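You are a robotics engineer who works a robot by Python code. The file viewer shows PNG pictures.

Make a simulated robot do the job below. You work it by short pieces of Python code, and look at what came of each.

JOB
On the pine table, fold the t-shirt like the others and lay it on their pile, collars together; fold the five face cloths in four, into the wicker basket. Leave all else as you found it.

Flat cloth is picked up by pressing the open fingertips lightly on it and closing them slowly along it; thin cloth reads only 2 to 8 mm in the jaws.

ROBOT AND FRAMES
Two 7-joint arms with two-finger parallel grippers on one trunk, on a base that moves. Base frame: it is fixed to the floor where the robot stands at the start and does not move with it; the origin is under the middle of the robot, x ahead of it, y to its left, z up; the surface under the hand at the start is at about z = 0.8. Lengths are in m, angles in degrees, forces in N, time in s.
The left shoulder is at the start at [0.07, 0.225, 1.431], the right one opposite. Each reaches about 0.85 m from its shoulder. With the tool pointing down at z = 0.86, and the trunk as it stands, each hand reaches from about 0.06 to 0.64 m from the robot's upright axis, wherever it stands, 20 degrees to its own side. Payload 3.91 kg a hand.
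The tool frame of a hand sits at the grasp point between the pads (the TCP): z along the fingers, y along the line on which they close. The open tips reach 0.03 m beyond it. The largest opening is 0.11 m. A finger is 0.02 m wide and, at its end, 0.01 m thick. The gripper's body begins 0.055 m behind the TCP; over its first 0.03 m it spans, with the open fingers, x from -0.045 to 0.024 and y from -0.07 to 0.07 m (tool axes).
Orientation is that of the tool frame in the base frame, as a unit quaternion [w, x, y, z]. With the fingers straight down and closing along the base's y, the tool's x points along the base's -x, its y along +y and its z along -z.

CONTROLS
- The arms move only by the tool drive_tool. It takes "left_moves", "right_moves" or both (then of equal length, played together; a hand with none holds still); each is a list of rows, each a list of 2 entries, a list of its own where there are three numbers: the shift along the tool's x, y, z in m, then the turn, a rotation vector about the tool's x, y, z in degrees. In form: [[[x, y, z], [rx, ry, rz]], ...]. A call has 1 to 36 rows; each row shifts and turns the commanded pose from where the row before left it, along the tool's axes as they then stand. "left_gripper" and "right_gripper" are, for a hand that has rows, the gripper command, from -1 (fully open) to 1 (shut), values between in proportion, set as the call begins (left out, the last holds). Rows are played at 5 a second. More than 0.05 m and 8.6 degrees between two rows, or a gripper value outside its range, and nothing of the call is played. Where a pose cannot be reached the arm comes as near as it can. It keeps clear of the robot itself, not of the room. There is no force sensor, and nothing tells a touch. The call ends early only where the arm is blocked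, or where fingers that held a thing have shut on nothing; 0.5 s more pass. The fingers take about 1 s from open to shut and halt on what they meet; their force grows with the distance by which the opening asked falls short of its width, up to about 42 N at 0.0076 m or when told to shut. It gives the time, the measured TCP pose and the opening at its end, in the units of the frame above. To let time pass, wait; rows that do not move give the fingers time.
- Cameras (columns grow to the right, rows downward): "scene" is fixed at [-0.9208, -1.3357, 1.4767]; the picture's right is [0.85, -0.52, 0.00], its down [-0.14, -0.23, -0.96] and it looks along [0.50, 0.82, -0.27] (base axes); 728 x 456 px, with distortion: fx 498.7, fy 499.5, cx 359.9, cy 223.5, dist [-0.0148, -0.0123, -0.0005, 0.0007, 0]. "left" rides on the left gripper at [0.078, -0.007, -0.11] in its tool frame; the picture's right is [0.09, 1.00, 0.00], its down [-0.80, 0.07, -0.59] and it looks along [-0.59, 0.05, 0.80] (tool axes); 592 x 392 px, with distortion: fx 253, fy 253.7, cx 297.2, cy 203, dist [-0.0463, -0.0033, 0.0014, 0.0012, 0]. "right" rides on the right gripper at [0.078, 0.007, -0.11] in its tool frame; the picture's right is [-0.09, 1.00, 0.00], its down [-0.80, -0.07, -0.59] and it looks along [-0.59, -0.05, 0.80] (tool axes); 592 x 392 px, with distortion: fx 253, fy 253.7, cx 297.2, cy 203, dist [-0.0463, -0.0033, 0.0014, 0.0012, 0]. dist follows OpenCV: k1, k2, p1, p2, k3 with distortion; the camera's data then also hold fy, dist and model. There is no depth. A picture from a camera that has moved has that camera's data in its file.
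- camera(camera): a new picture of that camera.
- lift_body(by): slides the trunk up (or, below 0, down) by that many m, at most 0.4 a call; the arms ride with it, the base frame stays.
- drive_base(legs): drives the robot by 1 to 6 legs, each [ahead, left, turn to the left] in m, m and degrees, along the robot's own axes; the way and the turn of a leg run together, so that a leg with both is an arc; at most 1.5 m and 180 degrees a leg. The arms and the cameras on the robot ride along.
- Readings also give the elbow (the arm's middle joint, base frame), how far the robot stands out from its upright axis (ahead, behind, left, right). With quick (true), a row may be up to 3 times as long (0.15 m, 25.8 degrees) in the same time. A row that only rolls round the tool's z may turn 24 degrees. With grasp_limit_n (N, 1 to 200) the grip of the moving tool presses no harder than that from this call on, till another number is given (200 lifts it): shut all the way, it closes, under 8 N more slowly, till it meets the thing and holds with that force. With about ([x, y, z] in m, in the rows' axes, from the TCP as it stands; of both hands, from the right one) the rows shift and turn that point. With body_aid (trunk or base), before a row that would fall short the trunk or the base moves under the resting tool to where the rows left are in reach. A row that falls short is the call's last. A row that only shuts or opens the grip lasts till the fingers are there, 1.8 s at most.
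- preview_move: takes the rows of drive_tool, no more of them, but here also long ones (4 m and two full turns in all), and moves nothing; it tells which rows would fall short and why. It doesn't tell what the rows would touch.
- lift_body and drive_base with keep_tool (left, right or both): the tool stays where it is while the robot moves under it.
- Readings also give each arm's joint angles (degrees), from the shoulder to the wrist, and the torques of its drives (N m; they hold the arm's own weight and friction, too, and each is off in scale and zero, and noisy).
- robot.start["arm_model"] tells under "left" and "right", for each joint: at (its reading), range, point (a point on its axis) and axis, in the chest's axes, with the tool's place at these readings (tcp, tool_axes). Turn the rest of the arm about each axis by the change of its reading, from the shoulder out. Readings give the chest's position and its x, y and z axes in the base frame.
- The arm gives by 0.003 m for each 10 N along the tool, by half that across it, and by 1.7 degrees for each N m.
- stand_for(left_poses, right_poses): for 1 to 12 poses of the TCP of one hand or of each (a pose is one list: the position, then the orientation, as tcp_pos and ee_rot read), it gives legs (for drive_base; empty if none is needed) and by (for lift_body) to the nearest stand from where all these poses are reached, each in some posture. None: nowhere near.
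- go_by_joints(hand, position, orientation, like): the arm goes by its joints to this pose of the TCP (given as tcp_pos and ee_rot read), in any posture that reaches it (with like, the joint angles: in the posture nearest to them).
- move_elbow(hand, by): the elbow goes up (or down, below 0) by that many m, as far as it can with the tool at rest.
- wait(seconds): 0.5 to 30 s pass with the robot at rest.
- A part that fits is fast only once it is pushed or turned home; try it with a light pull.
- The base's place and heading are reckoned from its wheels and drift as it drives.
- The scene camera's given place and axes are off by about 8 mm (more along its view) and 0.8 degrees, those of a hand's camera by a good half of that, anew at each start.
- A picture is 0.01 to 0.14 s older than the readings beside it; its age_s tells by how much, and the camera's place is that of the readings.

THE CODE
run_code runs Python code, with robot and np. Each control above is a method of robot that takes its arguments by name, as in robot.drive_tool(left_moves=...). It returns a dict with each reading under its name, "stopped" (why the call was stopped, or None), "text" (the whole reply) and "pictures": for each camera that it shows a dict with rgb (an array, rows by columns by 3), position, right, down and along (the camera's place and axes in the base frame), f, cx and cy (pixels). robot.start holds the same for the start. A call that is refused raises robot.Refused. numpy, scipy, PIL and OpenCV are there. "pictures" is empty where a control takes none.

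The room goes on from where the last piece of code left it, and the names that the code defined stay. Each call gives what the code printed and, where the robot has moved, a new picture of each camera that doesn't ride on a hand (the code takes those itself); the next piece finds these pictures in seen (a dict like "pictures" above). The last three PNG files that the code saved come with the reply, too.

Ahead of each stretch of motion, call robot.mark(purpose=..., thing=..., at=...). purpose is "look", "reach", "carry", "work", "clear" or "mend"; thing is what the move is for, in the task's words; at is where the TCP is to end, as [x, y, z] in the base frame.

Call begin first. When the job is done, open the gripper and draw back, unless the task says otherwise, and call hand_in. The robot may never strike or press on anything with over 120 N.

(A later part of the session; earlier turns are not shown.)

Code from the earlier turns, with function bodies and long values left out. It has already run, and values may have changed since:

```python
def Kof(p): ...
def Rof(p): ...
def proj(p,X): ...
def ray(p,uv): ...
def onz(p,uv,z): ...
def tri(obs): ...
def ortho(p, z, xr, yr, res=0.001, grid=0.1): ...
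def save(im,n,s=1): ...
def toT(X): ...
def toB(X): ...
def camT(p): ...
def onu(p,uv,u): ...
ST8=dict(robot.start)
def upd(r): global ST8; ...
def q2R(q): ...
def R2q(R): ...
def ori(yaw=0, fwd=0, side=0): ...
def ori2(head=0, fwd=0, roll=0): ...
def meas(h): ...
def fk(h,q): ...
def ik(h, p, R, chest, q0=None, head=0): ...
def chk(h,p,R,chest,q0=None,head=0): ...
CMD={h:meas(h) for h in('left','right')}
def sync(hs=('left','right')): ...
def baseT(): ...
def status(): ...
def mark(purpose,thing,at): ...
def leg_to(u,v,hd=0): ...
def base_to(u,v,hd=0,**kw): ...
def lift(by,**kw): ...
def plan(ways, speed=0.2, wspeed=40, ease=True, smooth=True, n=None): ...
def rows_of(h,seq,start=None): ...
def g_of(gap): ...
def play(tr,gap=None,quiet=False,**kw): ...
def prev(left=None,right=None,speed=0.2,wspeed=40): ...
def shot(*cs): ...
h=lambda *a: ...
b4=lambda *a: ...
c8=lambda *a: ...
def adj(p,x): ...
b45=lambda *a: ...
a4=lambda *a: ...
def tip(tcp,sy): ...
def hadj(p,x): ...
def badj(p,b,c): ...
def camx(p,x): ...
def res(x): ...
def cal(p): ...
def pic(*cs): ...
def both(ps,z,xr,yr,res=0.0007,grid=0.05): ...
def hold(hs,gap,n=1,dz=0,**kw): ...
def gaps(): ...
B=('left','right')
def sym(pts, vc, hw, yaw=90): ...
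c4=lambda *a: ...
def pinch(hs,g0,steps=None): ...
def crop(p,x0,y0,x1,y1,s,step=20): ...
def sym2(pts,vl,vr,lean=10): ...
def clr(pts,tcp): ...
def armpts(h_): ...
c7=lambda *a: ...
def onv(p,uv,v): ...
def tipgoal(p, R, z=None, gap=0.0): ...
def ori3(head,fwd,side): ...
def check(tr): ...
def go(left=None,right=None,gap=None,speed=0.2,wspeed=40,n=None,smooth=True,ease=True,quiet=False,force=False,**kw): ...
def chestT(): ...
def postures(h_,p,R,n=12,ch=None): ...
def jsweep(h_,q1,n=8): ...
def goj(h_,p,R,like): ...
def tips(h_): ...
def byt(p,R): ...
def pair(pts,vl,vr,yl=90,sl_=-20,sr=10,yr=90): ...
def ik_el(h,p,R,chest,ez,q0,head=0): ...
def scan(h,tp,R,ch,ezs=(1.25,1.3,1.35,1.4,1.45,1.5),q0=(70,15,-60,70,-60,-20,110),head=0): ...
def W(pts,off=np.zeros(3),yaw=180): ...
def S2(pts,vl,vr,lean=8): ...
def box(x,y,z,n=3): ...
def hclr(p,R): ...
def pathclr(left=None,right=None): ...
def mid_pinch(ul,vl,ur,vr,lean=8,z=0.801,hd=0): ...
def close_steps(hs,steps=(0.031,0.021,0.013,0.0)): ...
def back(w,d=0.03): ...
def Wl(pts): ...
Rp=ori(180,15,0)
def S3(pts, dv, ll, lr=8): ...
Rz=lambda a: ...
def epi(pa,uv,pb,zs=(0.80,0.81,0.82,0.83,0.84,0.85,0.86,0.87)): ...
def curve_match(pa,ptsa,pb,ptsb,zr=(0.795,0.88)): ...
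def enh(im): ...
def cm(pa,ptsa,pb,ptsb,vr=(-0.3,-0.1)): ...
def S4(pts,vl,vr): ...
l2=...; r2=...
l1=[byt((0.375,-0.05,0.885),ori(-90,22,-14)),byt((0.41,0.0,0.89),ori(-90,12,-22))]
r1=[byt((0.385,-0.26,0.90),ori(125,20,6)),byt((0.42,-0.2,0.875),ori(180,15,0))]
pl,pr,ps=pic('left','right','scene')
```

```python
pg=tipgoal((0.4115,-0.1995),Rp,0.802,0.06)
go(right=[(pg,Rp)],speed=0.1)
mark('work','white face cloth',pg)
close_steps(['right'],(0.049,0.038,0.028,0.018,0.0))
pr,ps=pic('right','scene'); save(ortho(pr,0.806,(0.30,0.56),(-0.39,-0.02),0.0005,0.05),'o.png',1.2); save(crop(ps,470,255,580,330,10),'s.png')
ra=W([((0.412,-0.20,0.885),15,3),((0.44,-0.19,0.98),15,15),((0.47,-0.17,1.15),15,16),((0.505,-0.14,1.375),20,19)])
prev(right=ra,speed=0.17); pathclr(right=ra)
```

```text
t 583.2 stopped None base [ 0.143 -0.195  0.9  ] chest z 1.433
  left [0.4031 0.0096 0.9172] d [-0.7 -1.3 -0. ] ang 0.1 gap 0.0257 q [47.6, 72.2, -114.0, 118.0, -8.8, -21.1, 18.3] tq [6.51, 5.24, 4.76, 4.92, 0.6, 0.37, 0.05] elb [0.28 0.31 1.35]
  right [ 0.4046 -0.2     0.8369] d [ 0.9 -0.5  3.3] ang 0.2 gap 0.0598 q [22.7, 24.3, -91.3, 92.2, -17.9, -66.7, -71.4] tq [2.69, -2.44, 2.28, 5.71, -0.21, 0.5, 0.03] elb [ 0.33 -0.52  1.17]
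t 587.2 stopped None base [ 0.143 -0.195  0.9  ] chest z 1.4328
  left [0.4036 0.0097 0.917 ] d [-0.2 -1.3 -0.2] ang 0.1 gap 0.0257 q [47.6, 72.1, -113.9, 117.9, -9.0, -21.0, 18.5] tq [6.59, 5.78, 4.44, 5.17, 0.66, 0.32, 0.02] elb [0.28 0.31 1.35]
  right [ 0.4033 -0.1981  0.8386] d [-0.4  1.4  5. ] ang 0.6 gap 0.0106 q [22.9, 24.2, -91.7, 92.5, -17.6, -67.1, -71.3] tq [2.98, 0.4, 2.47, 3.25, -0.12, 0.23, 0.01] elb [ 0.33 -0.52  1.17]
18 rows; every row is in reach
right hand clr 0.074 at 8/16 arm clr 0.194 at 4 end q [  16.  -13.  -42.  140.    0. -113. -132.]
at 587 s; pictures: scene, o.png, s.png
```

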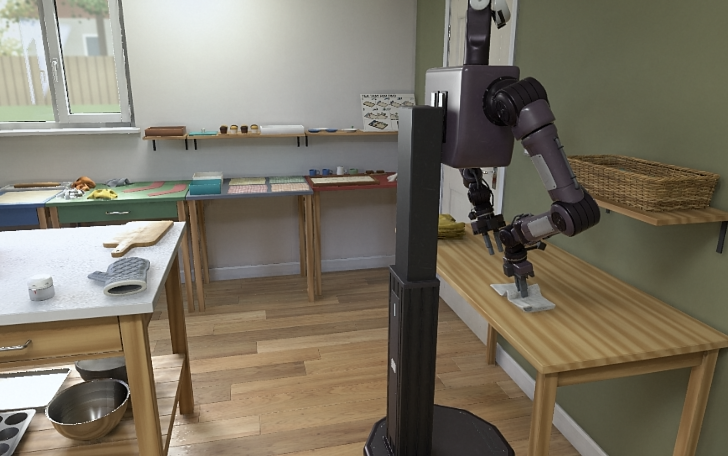

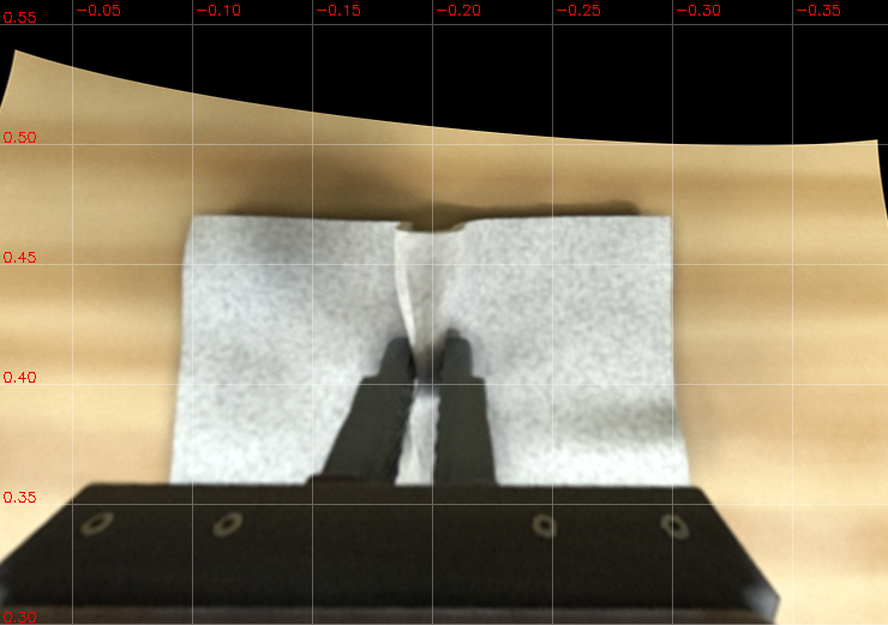

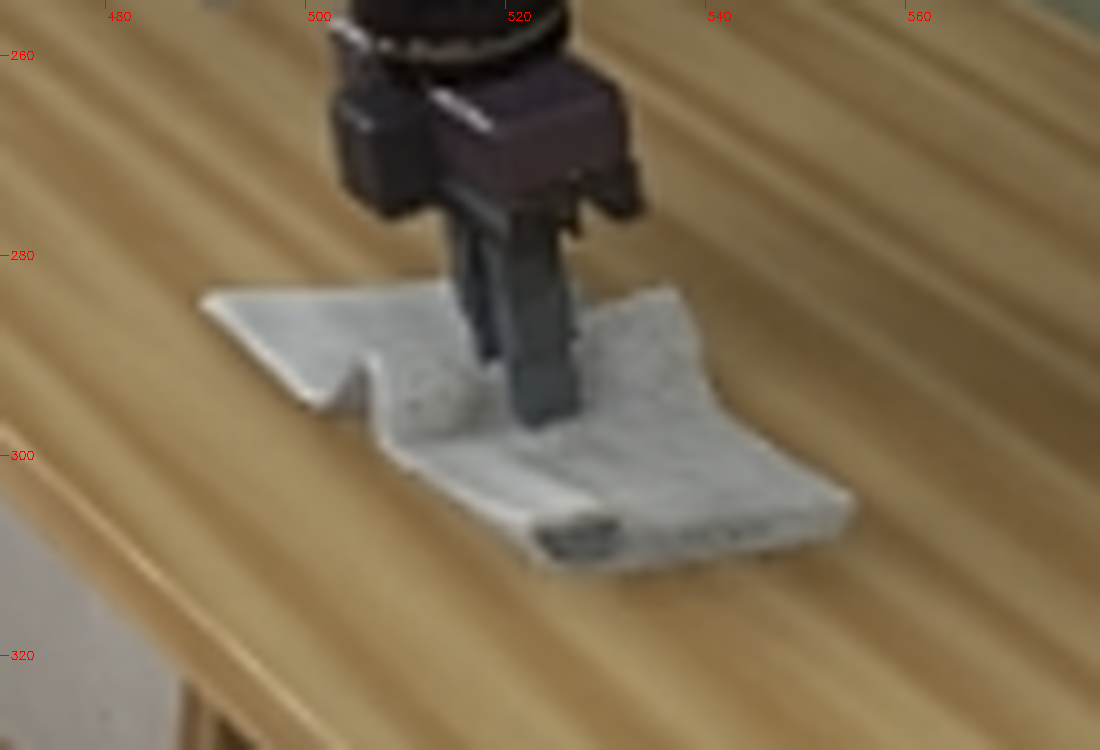

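```python
mark('carry','white face cloth',(0.72,-0.23,1.24))
upd(robot.move_elbow(hand='right',by=0.07)); status(); sync(['right'])
prev(right=ra,speed=0.17); pathclr(right=ra)
assert ST8['right_elbow'][2]>1.2
go(right=ra,speed=0.17)
rb=W([((0.60,-0.115,1.405),24,24),((0.715,-0.10,1.395),19,25)])
prev(right=rb); pathclr(right=rb)
```

```text
t 588.7 stopped None base [ 0.143 -0.195  0.9  ] chest z 1.4318
  left [0.4035 0.0104 0.9168] d [-0.3 -0.6 -0.4] ang 0.1 gap 0.0257 q [47.7, 72.2, -113.9, 118.2, -9.0, -21.2, 18.4] tq [6.96, 6.02, 4.53, 5.48, 0.58, 0.22, 0.05] elb [0.28 0.31 1.35]
  right [ 0.4036 -0.1977  0.8387] d [-0.1  1.8  5.1] ang 0.5 gap 0.0106 q [52.5, 9.1, -123.5, 90.1, -44.2, -51.9, -14.3] tq [5.76, 0.68, 1.86, 1.1, -0.45, 0.47, 0.05] elb [ 0.45 -0.45  1.24]
17 rows; every row is in reach
right hand clr 0.073 at 7/16 arm clr 0.159 at 2 end q [123.  23. -76. 123. -82.  16.  23.]
t 593.2 stopped None base [ 0.143 -0.195  0.9  ] chest z 1.4321
  left [0.404  0.0098 0.917 ] d [ 0.2 -1.2 -0.2] ang 0.1 gap 0.0257 q [48.5, 72.2, -115.1, 118.2, -8.6, -21.2, 18.5] tq [6.29, 5.52, 4.45, 5.13, 0.63, 0.28, 0.04] elb [0.28 0.31 1.35]
  right [ 0.4966 -0.1501  1.3954] d [ 1.9 -0.9 -6.3] ang 0.6 gap 0.0088 q [134.8, 24.1, -87.1, 124.7, -69.6, 20.4, 25.8] tq [7.41, 3.54, 7.68, -7.06, 0.39, -0.54, 0.09] elb [ 0.42 -0.52  1.63]
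6 rows; every row is in reach
right hand clr 0.075 at 5/7 arm clr 0.343 at 5 end q [ 127.   12. -103.   80.  -60.   24.   -5.]
at 594 s; pictures: scene
```

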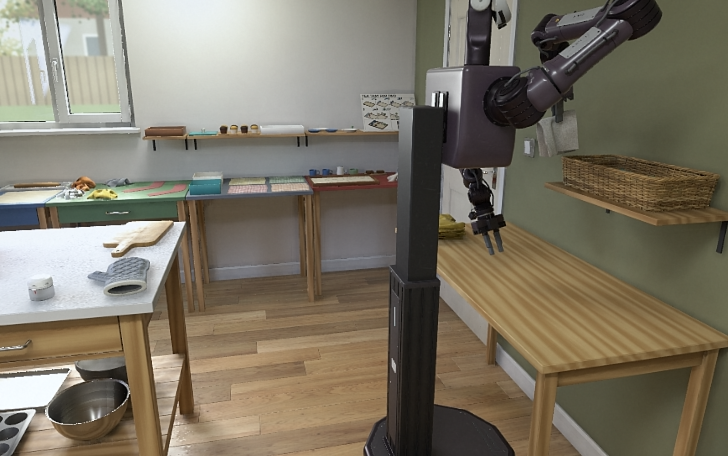

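```python
status()
mark('carry','white face cloth',(0.72,-0.222,1.213))
go(right=rb,speed=0.18)
status()
p=pic('right','scene')
import inspect
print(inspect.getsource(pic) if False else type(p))
```

```text
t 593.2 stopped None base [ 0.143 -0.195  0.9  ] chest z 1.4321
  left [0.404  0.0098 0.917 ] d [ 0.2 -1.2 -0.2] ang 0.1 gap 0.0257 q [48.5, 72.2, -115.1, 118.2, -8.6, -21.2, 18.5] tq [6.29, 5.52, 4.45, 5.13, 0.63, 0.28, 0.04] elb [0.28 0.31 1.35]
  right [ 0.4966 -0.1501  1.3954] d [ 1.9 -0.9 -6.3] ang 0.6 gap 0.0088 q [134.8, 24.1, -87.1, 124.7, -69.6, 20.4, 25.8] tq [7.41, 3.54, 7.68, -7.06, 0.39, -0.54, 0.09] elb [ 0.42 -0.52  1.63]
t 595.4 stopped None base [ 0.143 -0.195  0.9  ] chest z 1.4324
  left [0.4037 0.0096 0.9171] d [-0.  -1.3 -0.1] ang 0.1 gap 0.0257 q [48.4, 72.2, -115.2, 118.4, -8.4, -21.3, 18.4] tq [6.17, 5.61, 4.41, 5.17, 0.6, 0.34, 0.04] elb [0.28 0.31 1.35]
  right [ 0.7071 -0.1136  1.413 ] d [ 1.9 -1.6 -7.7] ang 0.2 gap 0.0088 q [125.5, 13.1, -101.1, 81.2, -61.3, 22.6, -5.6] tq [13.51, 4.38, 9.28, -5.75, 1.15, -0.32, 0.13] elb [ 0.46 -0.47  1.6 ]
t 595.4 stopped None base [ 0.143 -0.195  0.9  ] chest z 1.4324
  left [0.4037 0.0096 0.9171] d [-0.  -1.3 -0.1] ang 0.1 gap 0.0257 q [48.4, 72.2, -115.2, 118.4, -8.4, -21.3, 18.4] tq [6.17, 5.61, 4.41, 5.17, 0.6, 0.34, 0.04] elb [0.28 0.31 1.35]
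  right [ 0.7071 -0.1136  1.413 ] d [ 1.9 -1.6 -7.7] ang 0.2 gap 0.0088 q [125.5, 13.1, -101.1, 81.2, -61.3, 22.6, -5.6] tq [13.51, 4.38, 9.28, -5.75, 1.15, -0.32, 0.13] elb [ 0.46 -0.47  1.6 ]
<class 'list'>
at 596 s; pictures: scene
```

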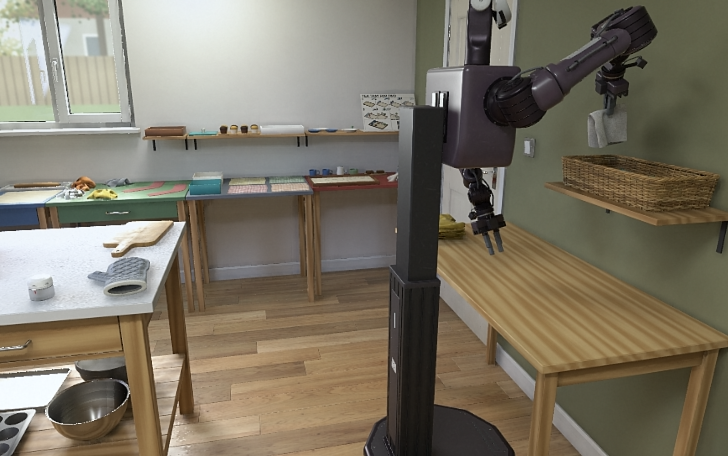

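```python
import inspect
pr,ps=p
from PIL import Image
Image.fromarray(pr['rgb']).resize((1184,784),Image.LANCZOS).save('r.png')
Image.fromarray(ps['rgb'][40:240,530:728]).resize((990,1000),Image.LANCZOS).save('s.png')
print(tips('right'))
```

```text
[ 0.715 -0.1    1.395]
at 596 s; pictures: r.png, s.png
```

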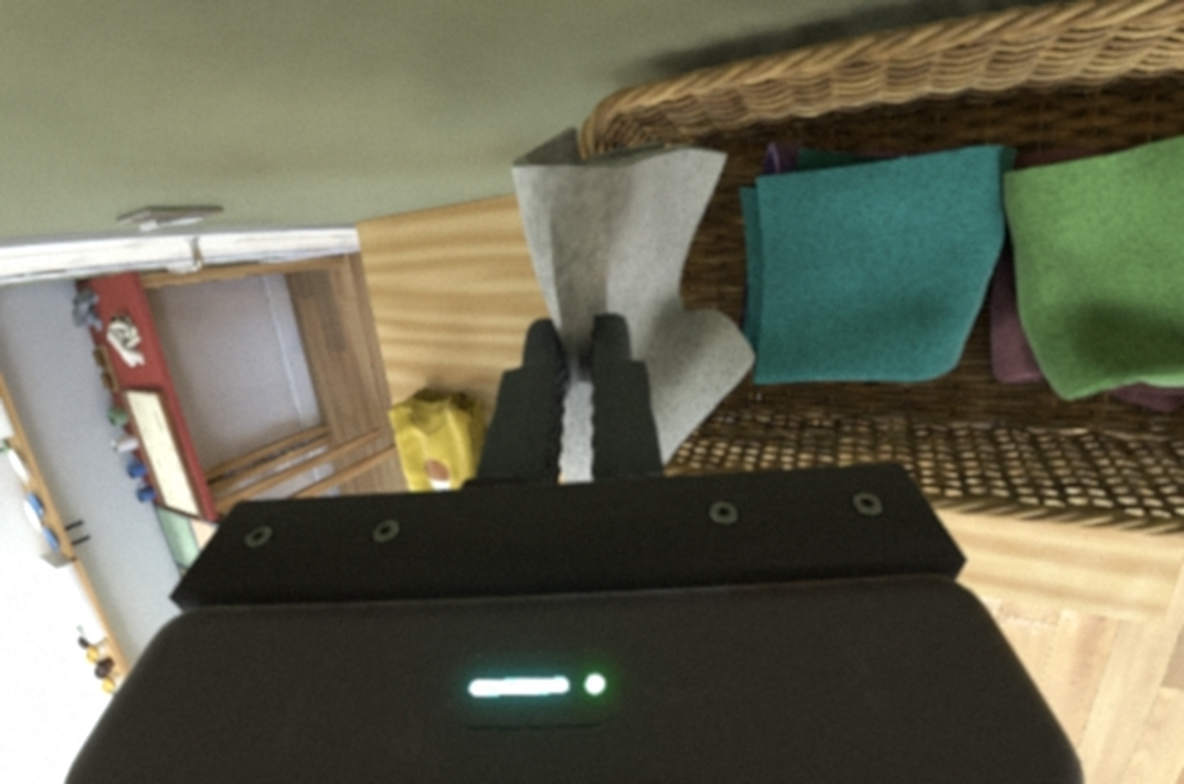

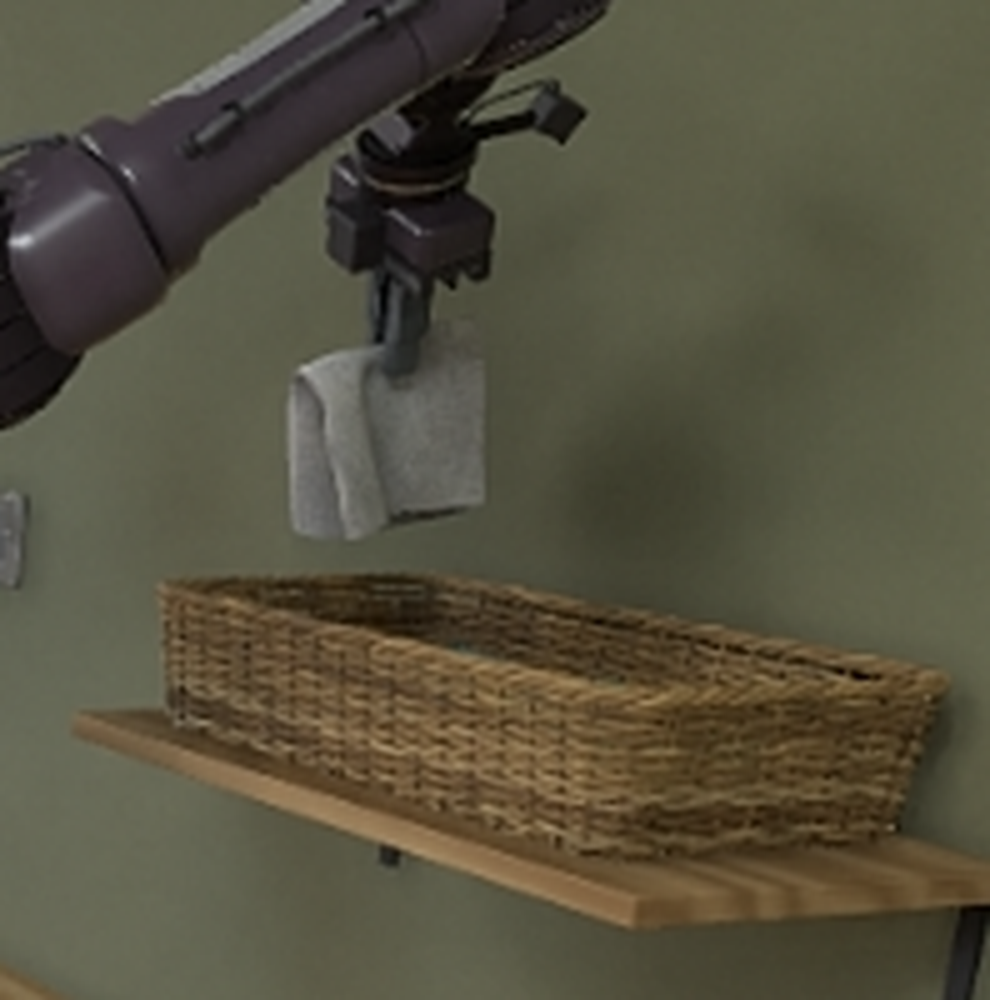

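```python
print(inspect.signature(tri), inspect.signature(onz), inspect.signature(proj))
for a,b in [((257.5,81.5),(625.6,105)),((362.5,76.5),(626.8,140.4)),((376,180),(599,148)),((287.5,64),(626.8,140.4))]:
    try: print(tri(pr,a,ps,b))
    except Exception as e:
        print('err',e); break
```

```text
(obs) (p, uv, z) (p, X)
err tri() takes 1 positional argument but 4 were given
at 596 s; pictures: none, as the robot has not moved
```

```python
status()
for a,b in [((257.5,81.5),(625.6,105)),((362.5,76.5),(626.8,140.4)),((376,180),(599,148)),((287.5,64),(626.8,140.4))]:
    try: print(tri([(pr,a),(ps,b)]))
    except Exception as e:
        print('err',e); break
```

```text
t 595.4 stopped None base [ 0.143 -0.195  0.9  ] chest z 1.4324
  left [0.4037 0.0096 0.9171] d [-0.  -1.3 -0.1] ang 0.1 gap 0.0257 q [48.4, 72.2, -115.2, 118.4, -8.4, -21.3, 18.4] tq [6.17, 5.61, 4.41, 5.17, 0.6, 0.34, 0.04] elb [0.28 0.31 1.35]
  right [ 0.7071 -0.1136  1.413 ] d [ 1.9 -1.6 -7.7] ang 0.2 gap 0.0088 q [125.5, 13.1, -101.1, 81.2, -61.3, 22.6, -5.6] tq [13.51, 4.38, 9.28, -5.75, 1.15, -0.32, 0.13] elb [ 0.46 -0.47  1.6 ]
(array([ 0.7744, -0.1071,  1.4107]), [array([  8.6, -12.4]), array([-2.3, -0.7])])
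(array([ 0.7823, -0.1317,  1.295 ]), [array([ 2. , -2.7]), array([-0.9, -0. ])])
(array([ 0.683 , -0.1351,  1.2719]), [array([-2. ,  2.2]), array([0.9, 0.3])])
(array([ 0.815 , -0.071 ,  1.2913]), [array([ 11.1, -16.9]), array([-5.5, -1.1])])
at 596 s; pictures: none, as the robot has not moved
```

```python
w1=W([((0.72,-0.093,1.34),16,25),((0.72,-0.094,1.306),15,26)])
w2=W([((0.72,-0.105,1.293),15,27),((0.72,-0.138,1.28),15,29),((0.72,-0.182,1.259),15,33)])
w3=W([((0.72,-0.207,1.236),15,37),((0.72,-0.222,1.213),15,42)])
mark('carry','white face cloth',(0.72,-0.222,1.213))
go(right=w1,speed=0.12)
pr,=pic('right')
Image.fromarray(pr['rgb']).resize((1184,784),Image.LANCZOS).save('r1.png')
go(right=w2,speed=0.07)
pr,ps=pic('right','scene')
Image.fromarray(pr['rgb']).resize((1184,784),Image.LANCZOS).save('r2.png')
```

```text
t 597.1 stopped None base [ 0.143 -0.195  0.9  ] chest z 1.4316
  left [0.4042 0.0096 0.917 ] d [ 0.4 -1.4 -0.2] ang 0.1 gap 0.0257 q [48.5, 72.3, -115.1, 118.5, -8.5, -21.3, 18.4] tq [5.94, 5.93, 4.3, 4.96, 0.74, 0.37, -0.01] elb [0.28 0.31 1.35]
  right [ 0.7133 -0.1084  1.324 ] d [ 1.1 -1.7 -8. ] ang 0.3 gap 0.0088 q [116.9, 13.4, -105.1, 82.9, -54.2, 18.9, -6.2] tq [14.33, 2.59, 10.25, -5.44, 0.92, -0.06, 0.1] elb [ 0.48 -0.47  1.56]
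Traceback (most recent call last):
  File "code190", line 6, in <module>
    pr,=pic('right')
    ^^^
ValueError: too many values to unpack (expected 1)
at 598 s; pictures: scene
```

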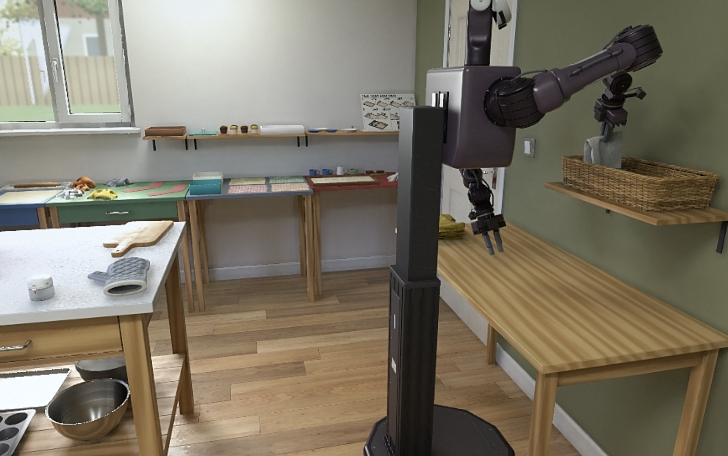

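```python
pr,ps=pic('right','scene')
Image.fromarray(pr['rgb']).resize((1184,784),Image.LANCZOS).save('r1.png')
Image.fromarray(ps['rgb'][40:240,530:728]).resize((990,1000),Image.LANCZOS).save('s.png')
```

```text
at 598 s; pictures: r1.png, s.png
```

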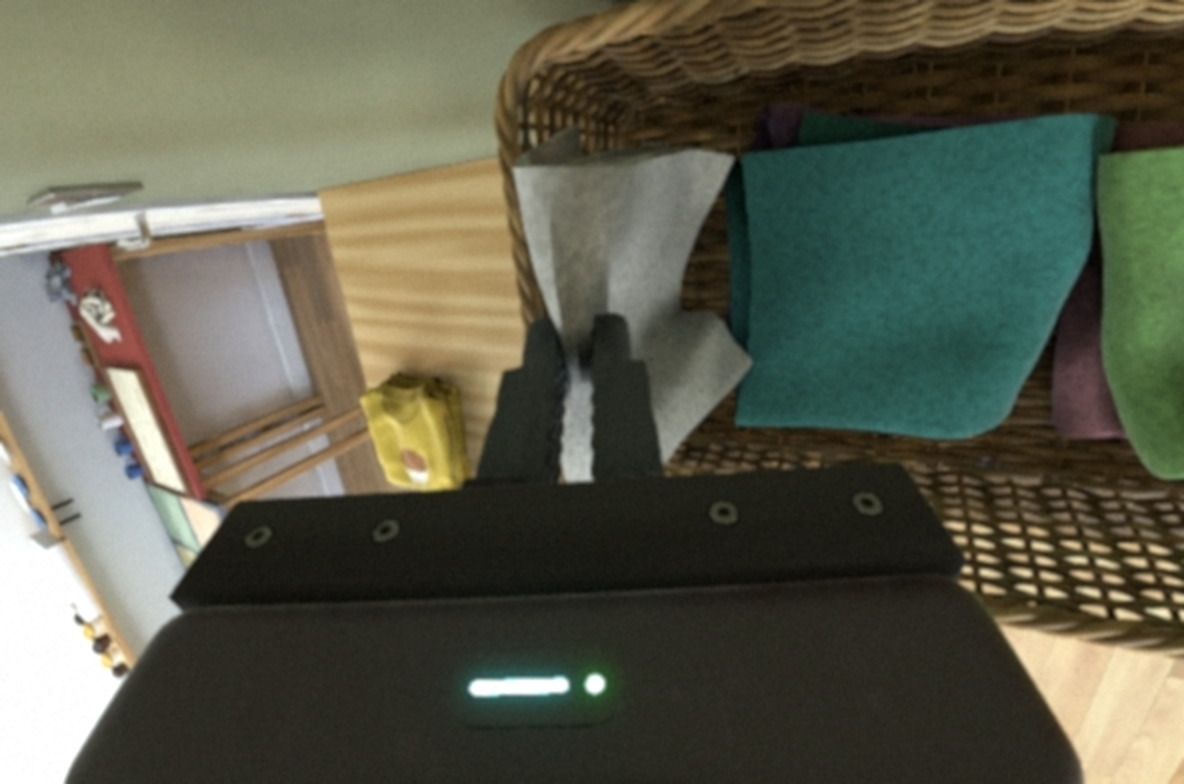

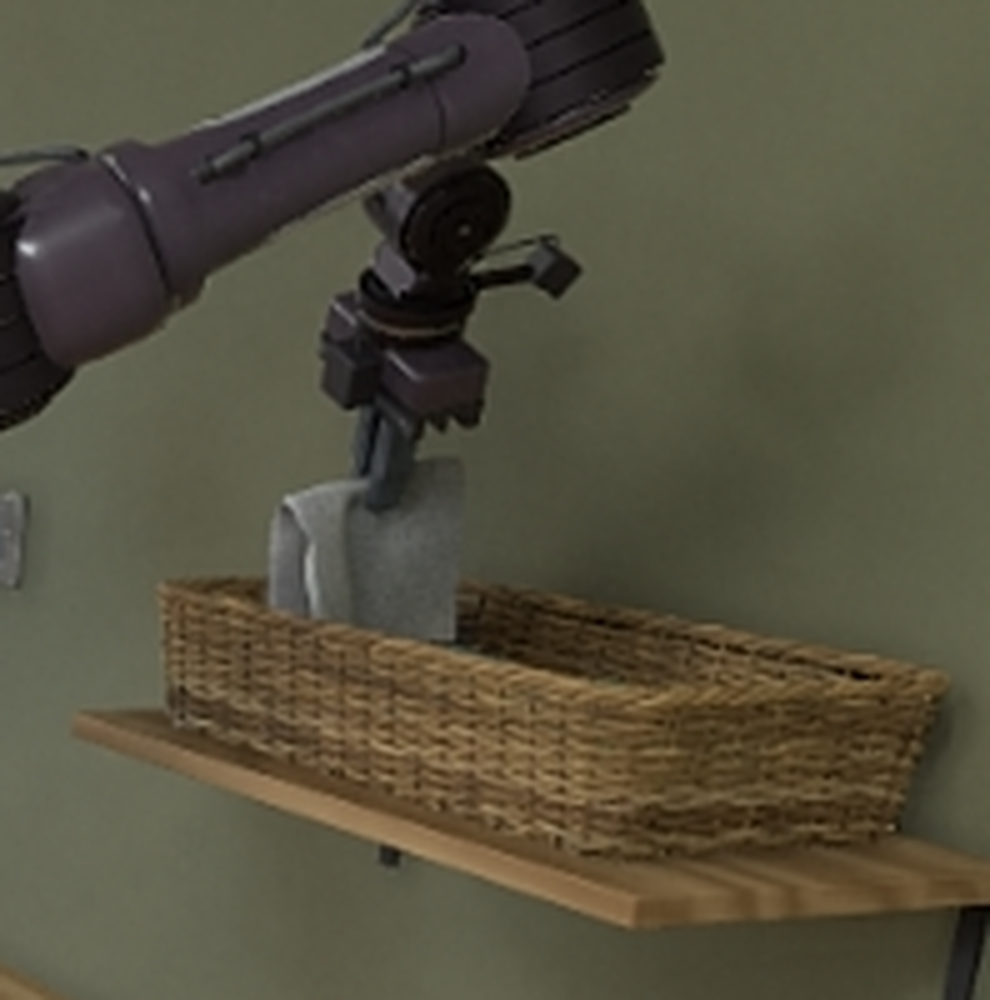

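```python
go(right=w2,speed=0.07)
pr,ps=pic('right','scene')
Image.fromarray(pr['rgb']).resize((1184,784),Image.LANCZOS).save('r2.png')
Image.fromarray(ps['rgb'][40:240,530:728]).resize((990,1000),Image.LANCZOS).save('s.png')
```

```text
t 599.7 stopped None base [ 0.143 -0.195  0.9  ] chest z 1.4315
  left [0.4042 0.0099 0.9169] d [ 0.4 -1.1 -0.3] ang 0.1 gap 0.0257 q [48.5, 72.4, -115.1, 118.4, -8.6, -21.2, 18.4] tq [6.41, 5.22, 4.36, 5.22, 0.7, 0.28, 0.01] elb [0.28 0.31 1.35]
  right [ 0.7134 -0.1993  1.2762] d [ 1.1 -1.5 -7.1] ang 0.4 gap 0.0088 q [111.5, 33.5, -108.2, 96.5, -45.0, 14.9, -13.1] tq [13.57, -0.7, 10.84, -3.67, 1.25, -0.06, 0.13] elb [ 0.46 -0.57  1.52]
at 600 s; pictures: scene, r2.png, s.png
```

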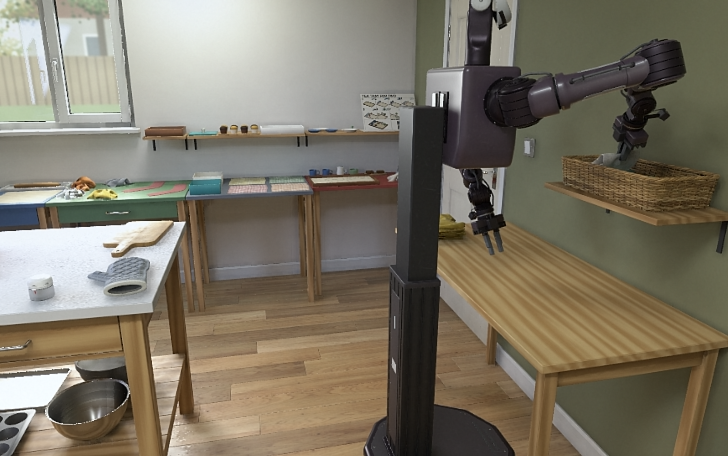

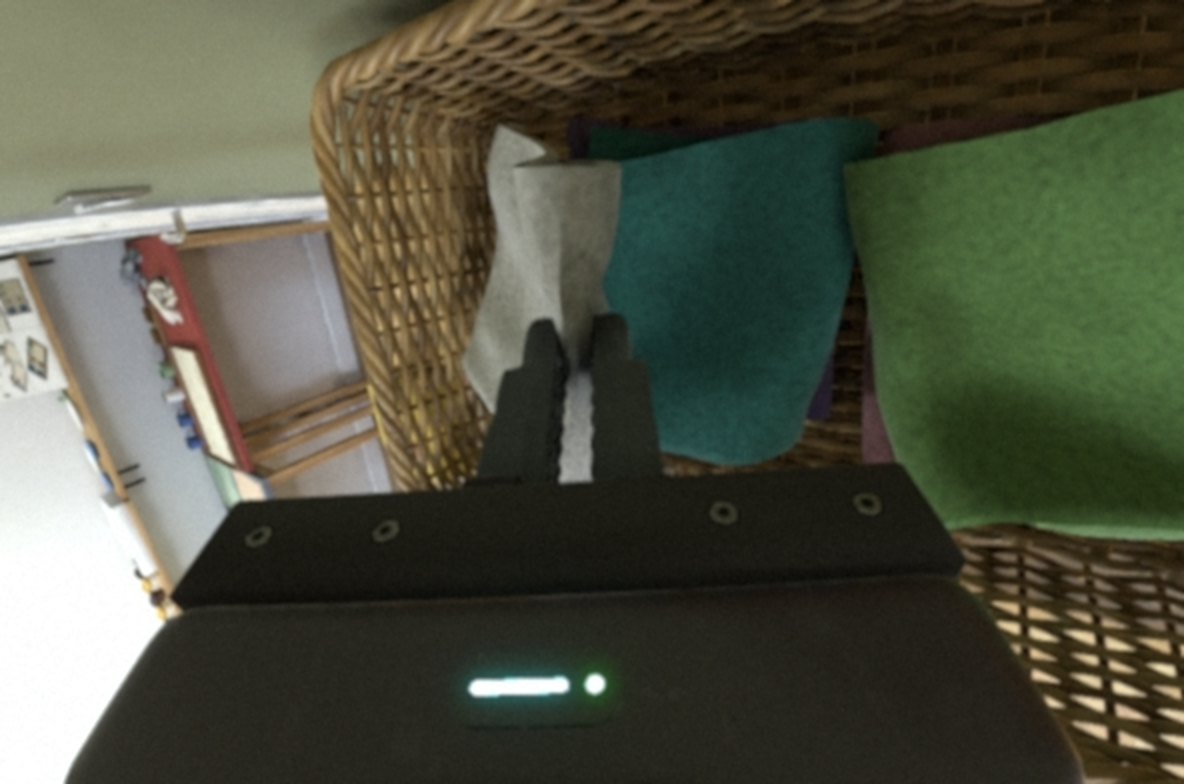

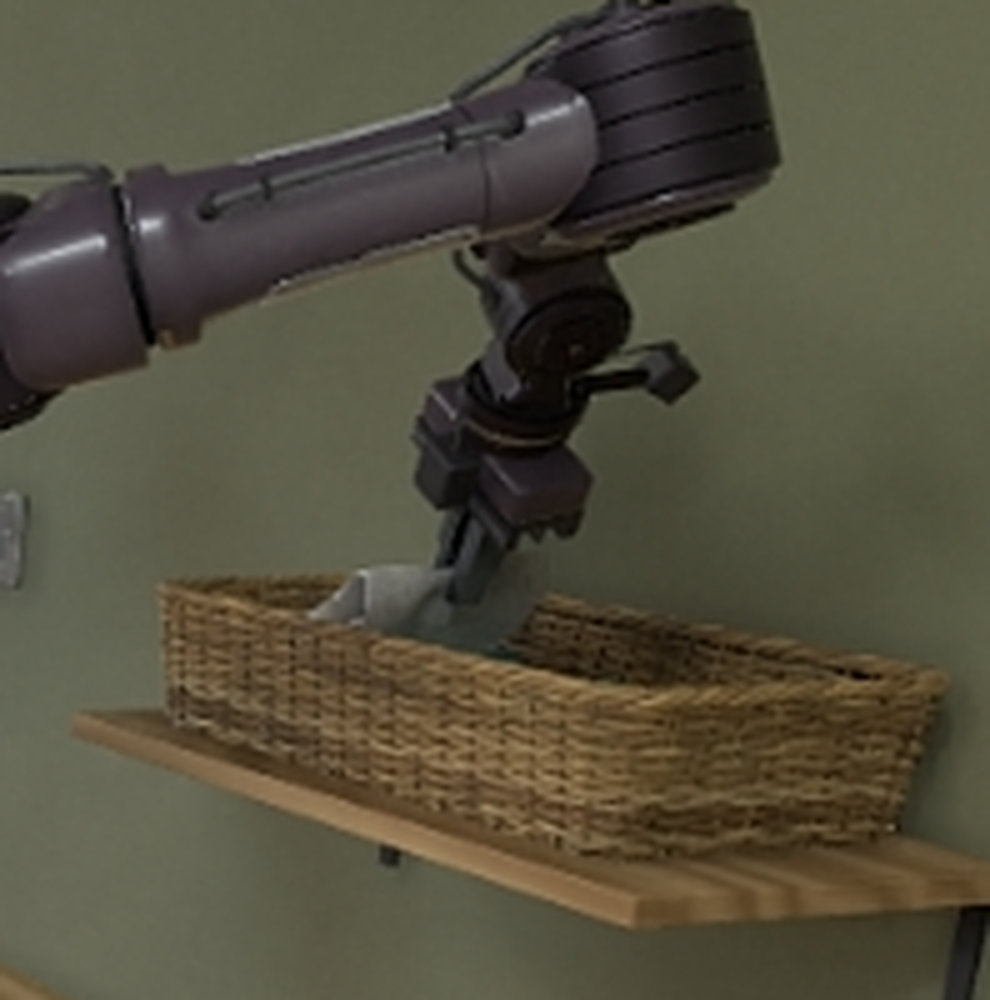

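```python
go(right=w3,speed=0.07)
pr,ps=pic('right','scene')
Image.fromarray(pr['rgb']).resize((1184,784),Image.LANCZOS).save('r2.png')
Image.fromarray(ps['rgb'][40:240,530:728]).resize((990,1000),Image.LANCZOS).save('s.png')
```

```text
t 601.9 stopped None base [ 0.143 -0.195  0.9  ] chest z 1.4315
  left [0.404  0.0094 0.917 ] d [ 0.2 -1.6 -0.2] ang 0.1 gap 0.0257 q [48.5, 72.4, -115.1, 118.4, -8.6, -21.2, 18.4] tq [6.45, 5.17, 4.35, 5.15, 0.66, 0.29, 0.03] elb [0.28 0.31 1.35]
  right [ 0.7142 -0.2432  1.2283] d [ 1.9 -1.8 -6.2] ang 0.3 gap 0.0088 q [102.9, 45.1, -109.6, 99.7, -34.0, 14.6, -20.8] tq [12.86, -1.31, 11.02, -2.03, 1.33, 0.05, 0.06] elb [ 0.44 -0.62  1.48]
at 602 s; pictures: scene, r2.png, s.png
```

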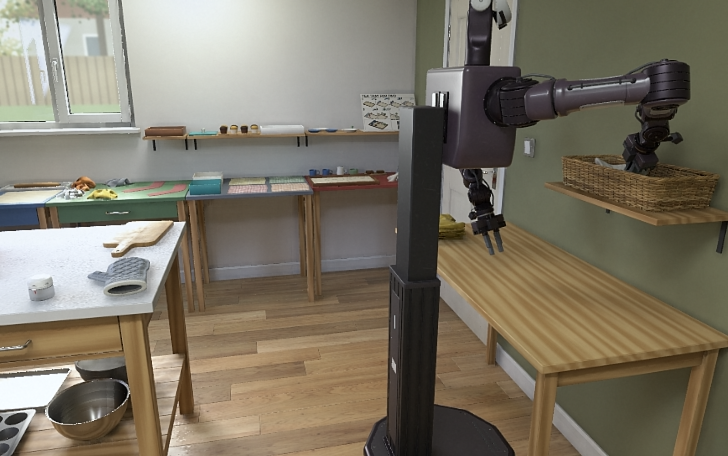

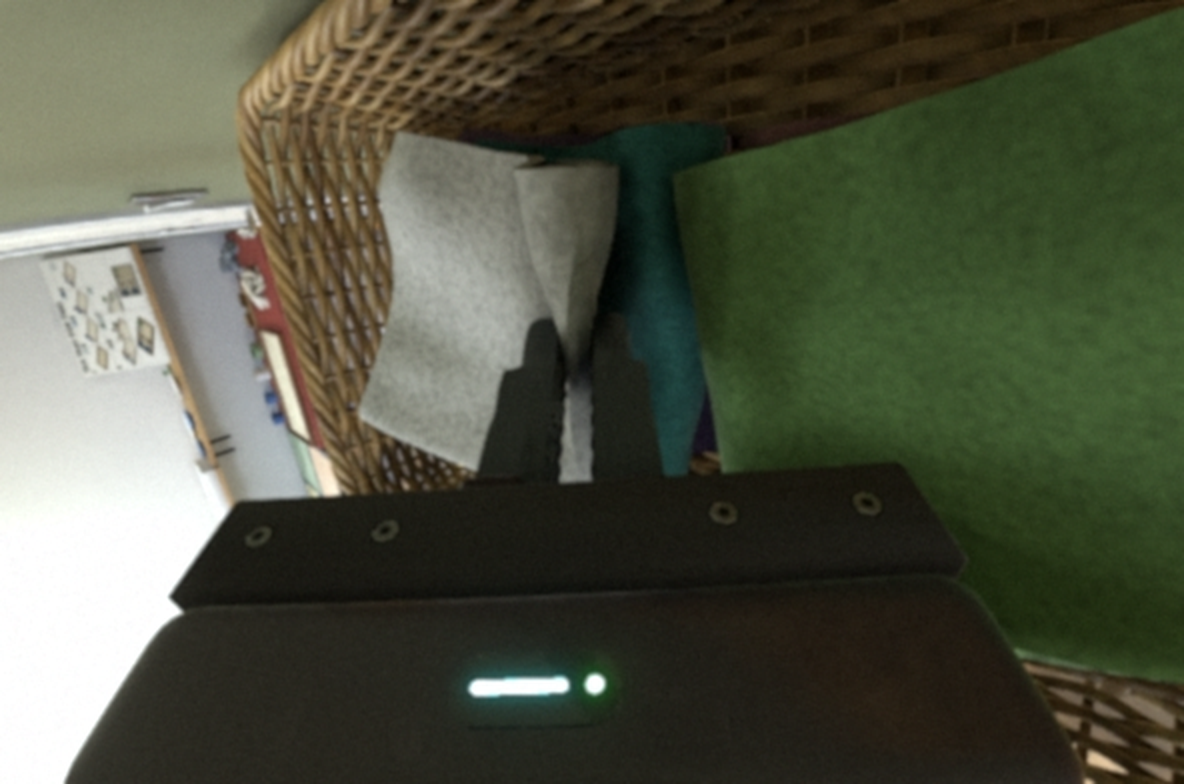

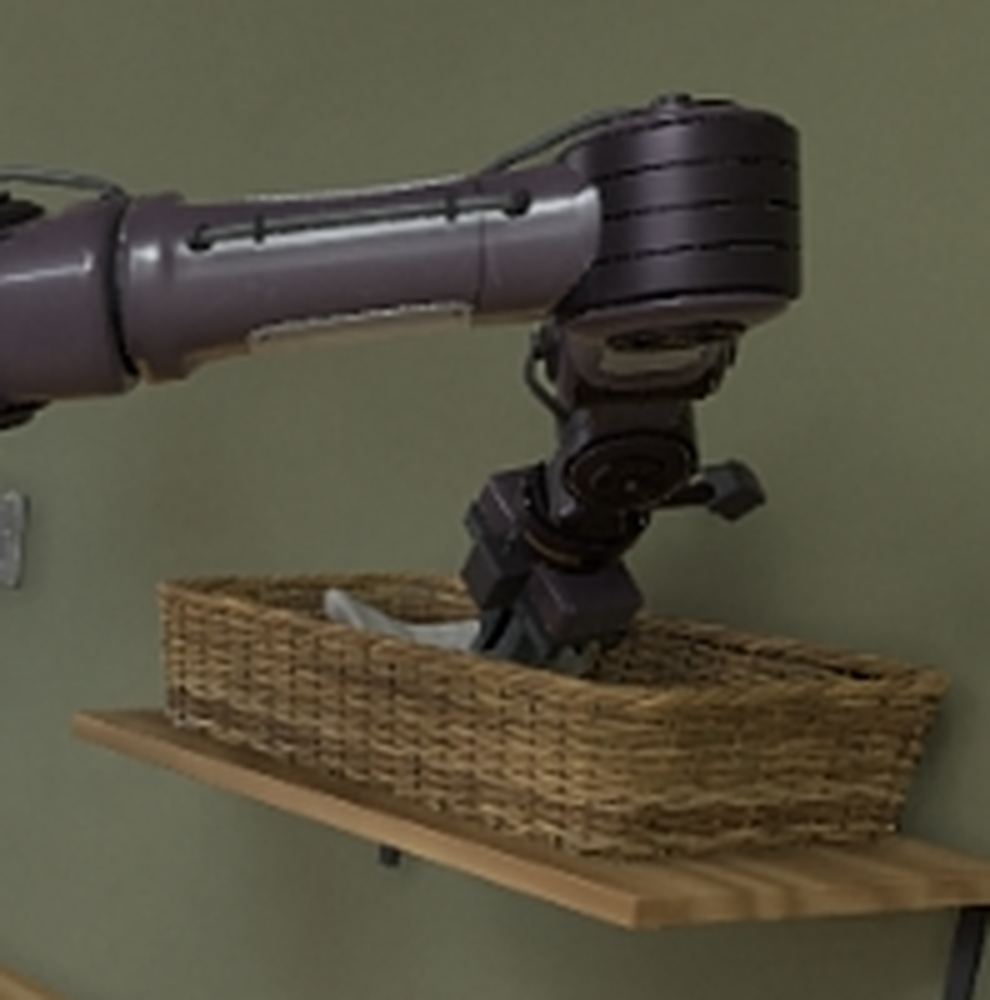

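```python
print(tri([(pr,(180,206)),(ps,(596.5,159))]))
for z in (1.19,1.2,1.21,1.22,1.24):
    print(z, onz(pr,(199,66),z), onz(pr,(180,206),z), onz(pr,(195,150),z),onz(pr,(235,234),z))
Image.fromarray(pr['rgb'][40:260,130:380]).resize((1250,1100),Image.LANCZOS).save('r2.png')
Image.fromarray(ps['rgb'][140:190,570:650]).resize((1280,800),Image.LANCZOS).save('s.png')
```

```text
(array([ 0.6881, -0.1164,  1.2381]), [array([ 4.7, -1.9]), array([-0.2, -1.2])])
1.19 [[ 0.8043 -0.103   1.19  ]] [[0.6359 0.039  1.19  ]] [[ 0.7251 -0.0568  1.19  ]] [[ 0.6332 -0.1089  1.19  ]]
1.2 [[ 0.801  -0.1215  1.2   ]] [[0.6458 0.0094 1.2   ]] [[ 0.7281 -0.0789  1.2   ]] [[ 0.6433 -0.127   1.2   ]]
1.21 [[ 0.7978 -0.14    1.21  ]] [[ 0.6557 -0.0202  1.21  ]] [[ 0.731 -0.101  1.21 ]] [[ 0.6534 -0.145   1.21  ]]
1.22 [[ 0.7945 -0.1585  1.22  ]] [[ 0.6656 -0.0497  1.22  ]] [[ 0.7339 -0.1232  1.22  ]] [[ 0.6635 -0.1631  1.22  ]]
1.24 [[ 0.788  -0.1955  1.24  ]] [[ 0.6854 -0.1089  1.24  ]] [[ 0.7398 -0.1674  1.24  ]] [[ 0.6837 -0.1991  1.24  ]]
at 602 s; pictures: r2.png, s.png
```

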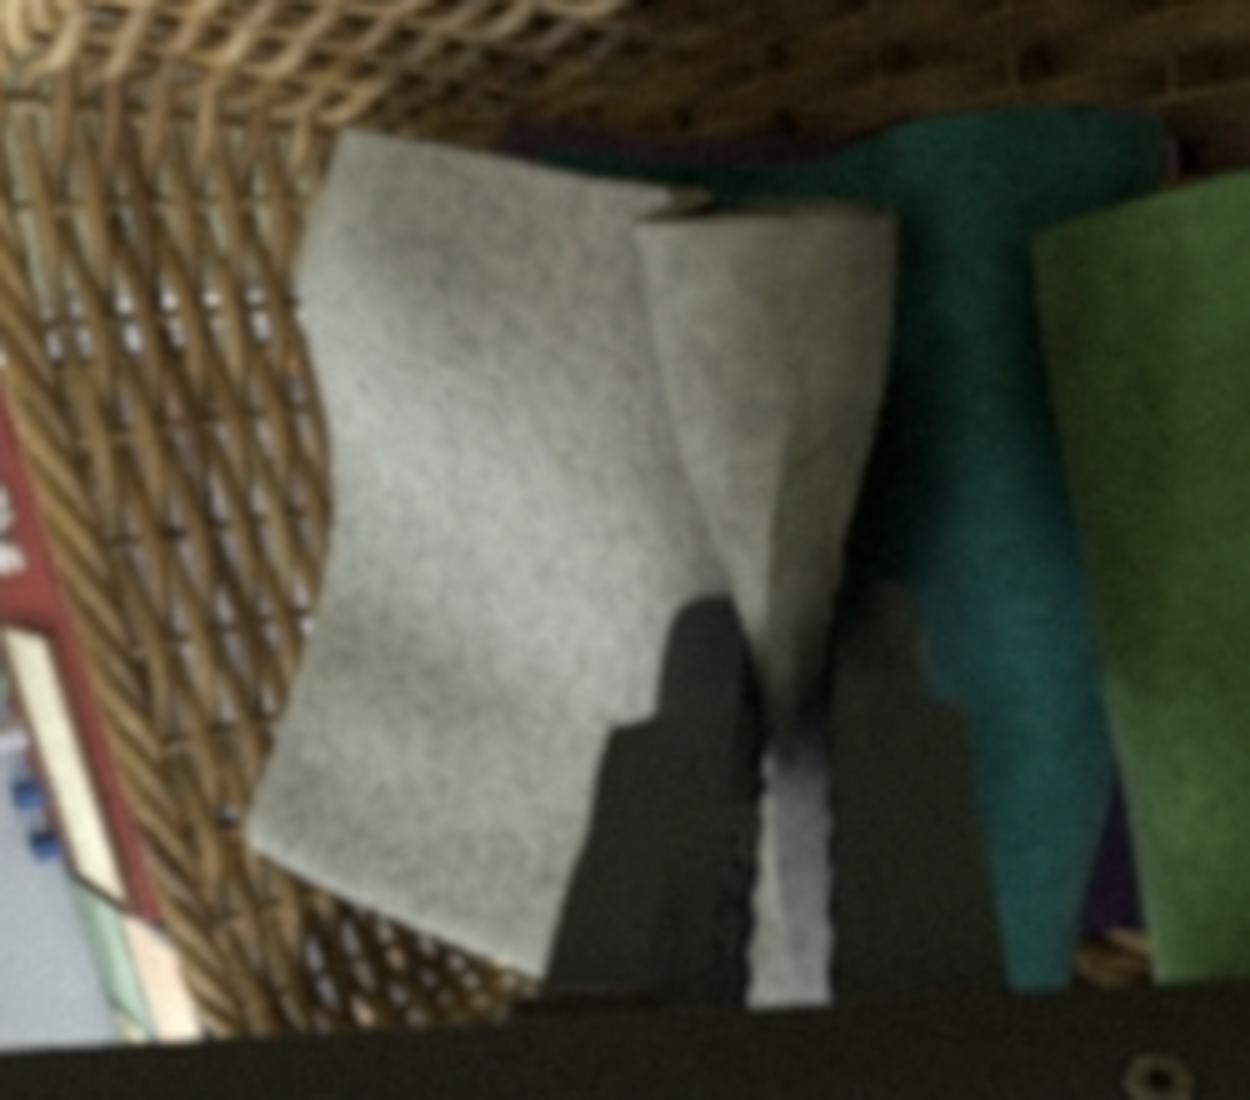

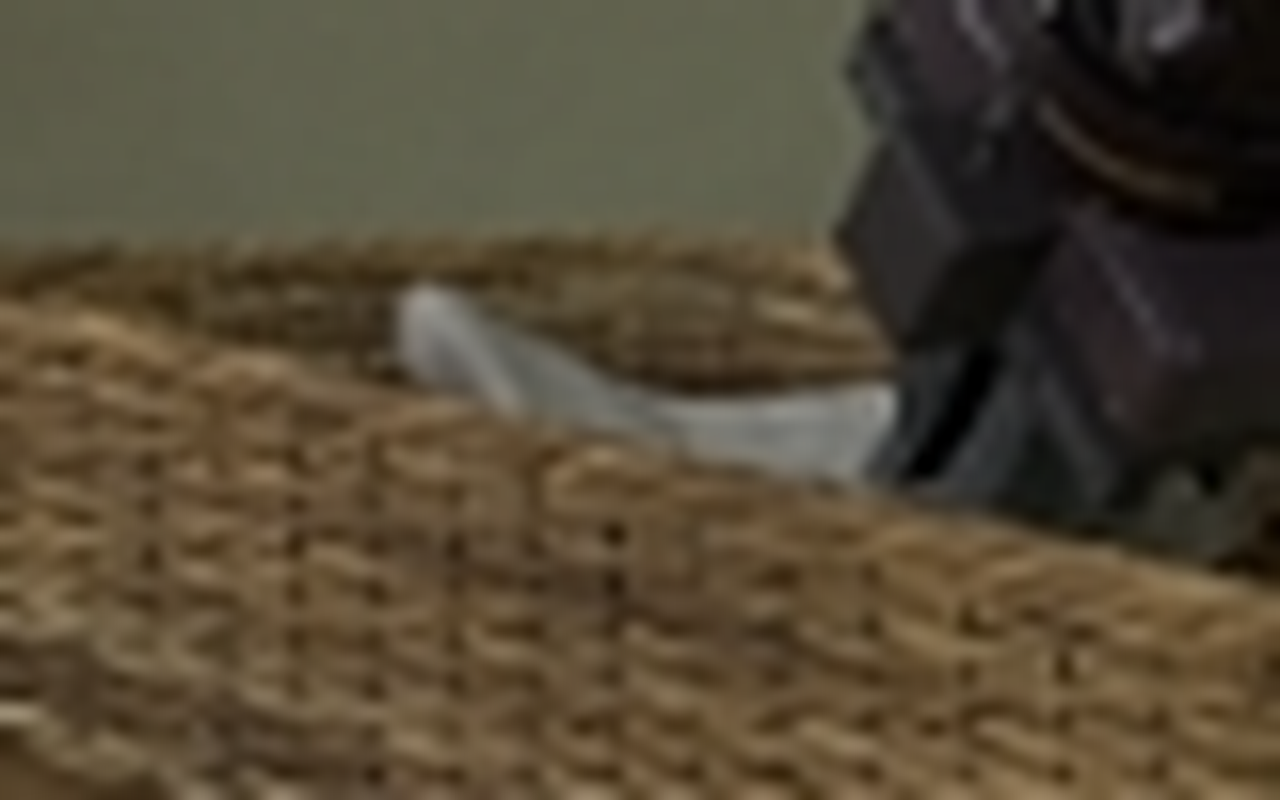

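```python
print(pr.keys())
print('cam',pr['position'])
pr0=p[0] if isinstance(p,list) else None
if pr0 is not None:
    print('teal far right', tri([(pr0,(505,73.5)),(pr,(364,62.5))]))
    print('green far left', tri([(pr0,(502.5,86)),(pr,(337,87))]))
    print('purple far left', tri([(pr0,(385,71.5)),(pr,(232,64))]))
wd=W([((0.736,-0.230,1.213),13,42)])
print(prev(right=wd))
print(pathclr(right=wd))
print(CMD['right'])
```

```text
dict_keys(['position', 'right', 'down', 'along', 'f', 'cx', 'cy', 'fy', 'dist', 'model', 'age_s', 'rgb', 'cam', 't', 'tcp', 'gap', 'base', 'id'])
cam [ 0.7626 -0.3401  1.3181]
teal far right (array([ 0.7824, -0.2575,  1.169 ]), [array([-0. ,  0.2]), array([ 0. , -0.2])])
green far left (array([ 0.7691, -0.252 ,  1.1895]), [array([ 0. , -0.6]), array([0.1, 1.1])])
purple far left (array([ 0.8006, -0.1316,  1.1735]), [array([ 0. , -0.7]), array([0.3, 1.1])])
1 rows; every row is in reach
None
right hand clr 0.038 at 0/2 arm clr 0.132 at 0 end q [ 103.   43. -110.   94.  -35.   20.  -23.]
None
(array([ 0.7122, -0.2414,  1.2345]), array([[ 0.9659, -0.    ,  0.2588],
       [-0.1732, -0.7431,  0.6463],
       [ 0.1923, -0.6691, -0.7178]]))
at 602 s; pictures: scene
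```

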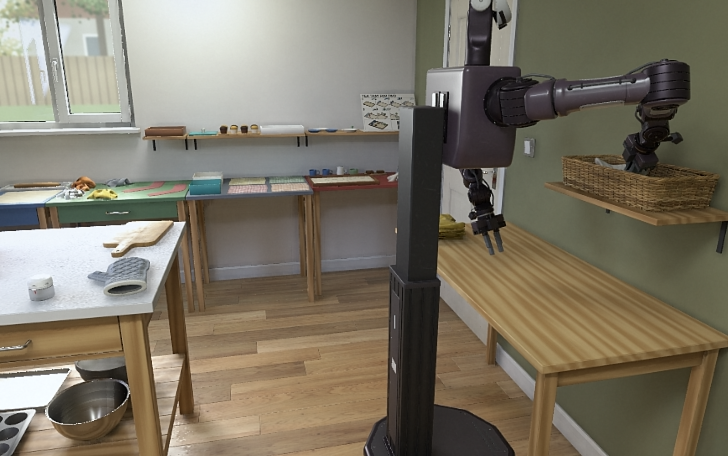

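```python
wd=W([((0.737,-0.230,1.213),15,42)])
mark('carry','white face cloth',(0.737,-0.230,1.213))
go(right=wd,speed=0.05)
prb=pr
pr,ps=pic('right','scene')
Image.fromarray(pr['rgb'][40:260,130:380]).resize((1250,1100),Image.LANCZOS).save('r2.png')
Image.fromarray(ps['rgb'][140:190,570:650]).resize((1280,800),Image.LANCZOS).save('s.png')
```

```text
t 602.9 stopped None base [ 0.143 -0.195  0.9  ] chest z 1.4315
  left [0.4043 0.0093 0.917 ] d [ 0.5 -1.7 -0.2] ang 0.1 gap 0.0257 q [48.5, 72.3, -115.1, 118.4, -8.6, -21.2, 18.4] tq [6.12, 5.92, 4.21, 5.49, 0.78, 0.26, -0.03] elb [0.28 0.31 1.35]
  right [ 0.7311 -0.2509  1.228 ] d [ 1.9 -1.5 -6.5] ang 0.4 gap 0.0088 q [102.6, 44.0, -109.7, 95.7, -34.2, 17.1, -22.5] tq [13.64, -1.15, 11.31, -2.24, 1.33, -0.04, 0.05] elb [ 0.44 -0.61  1.48]
at 603 s; pictures: scene, r2.png, s.png
```

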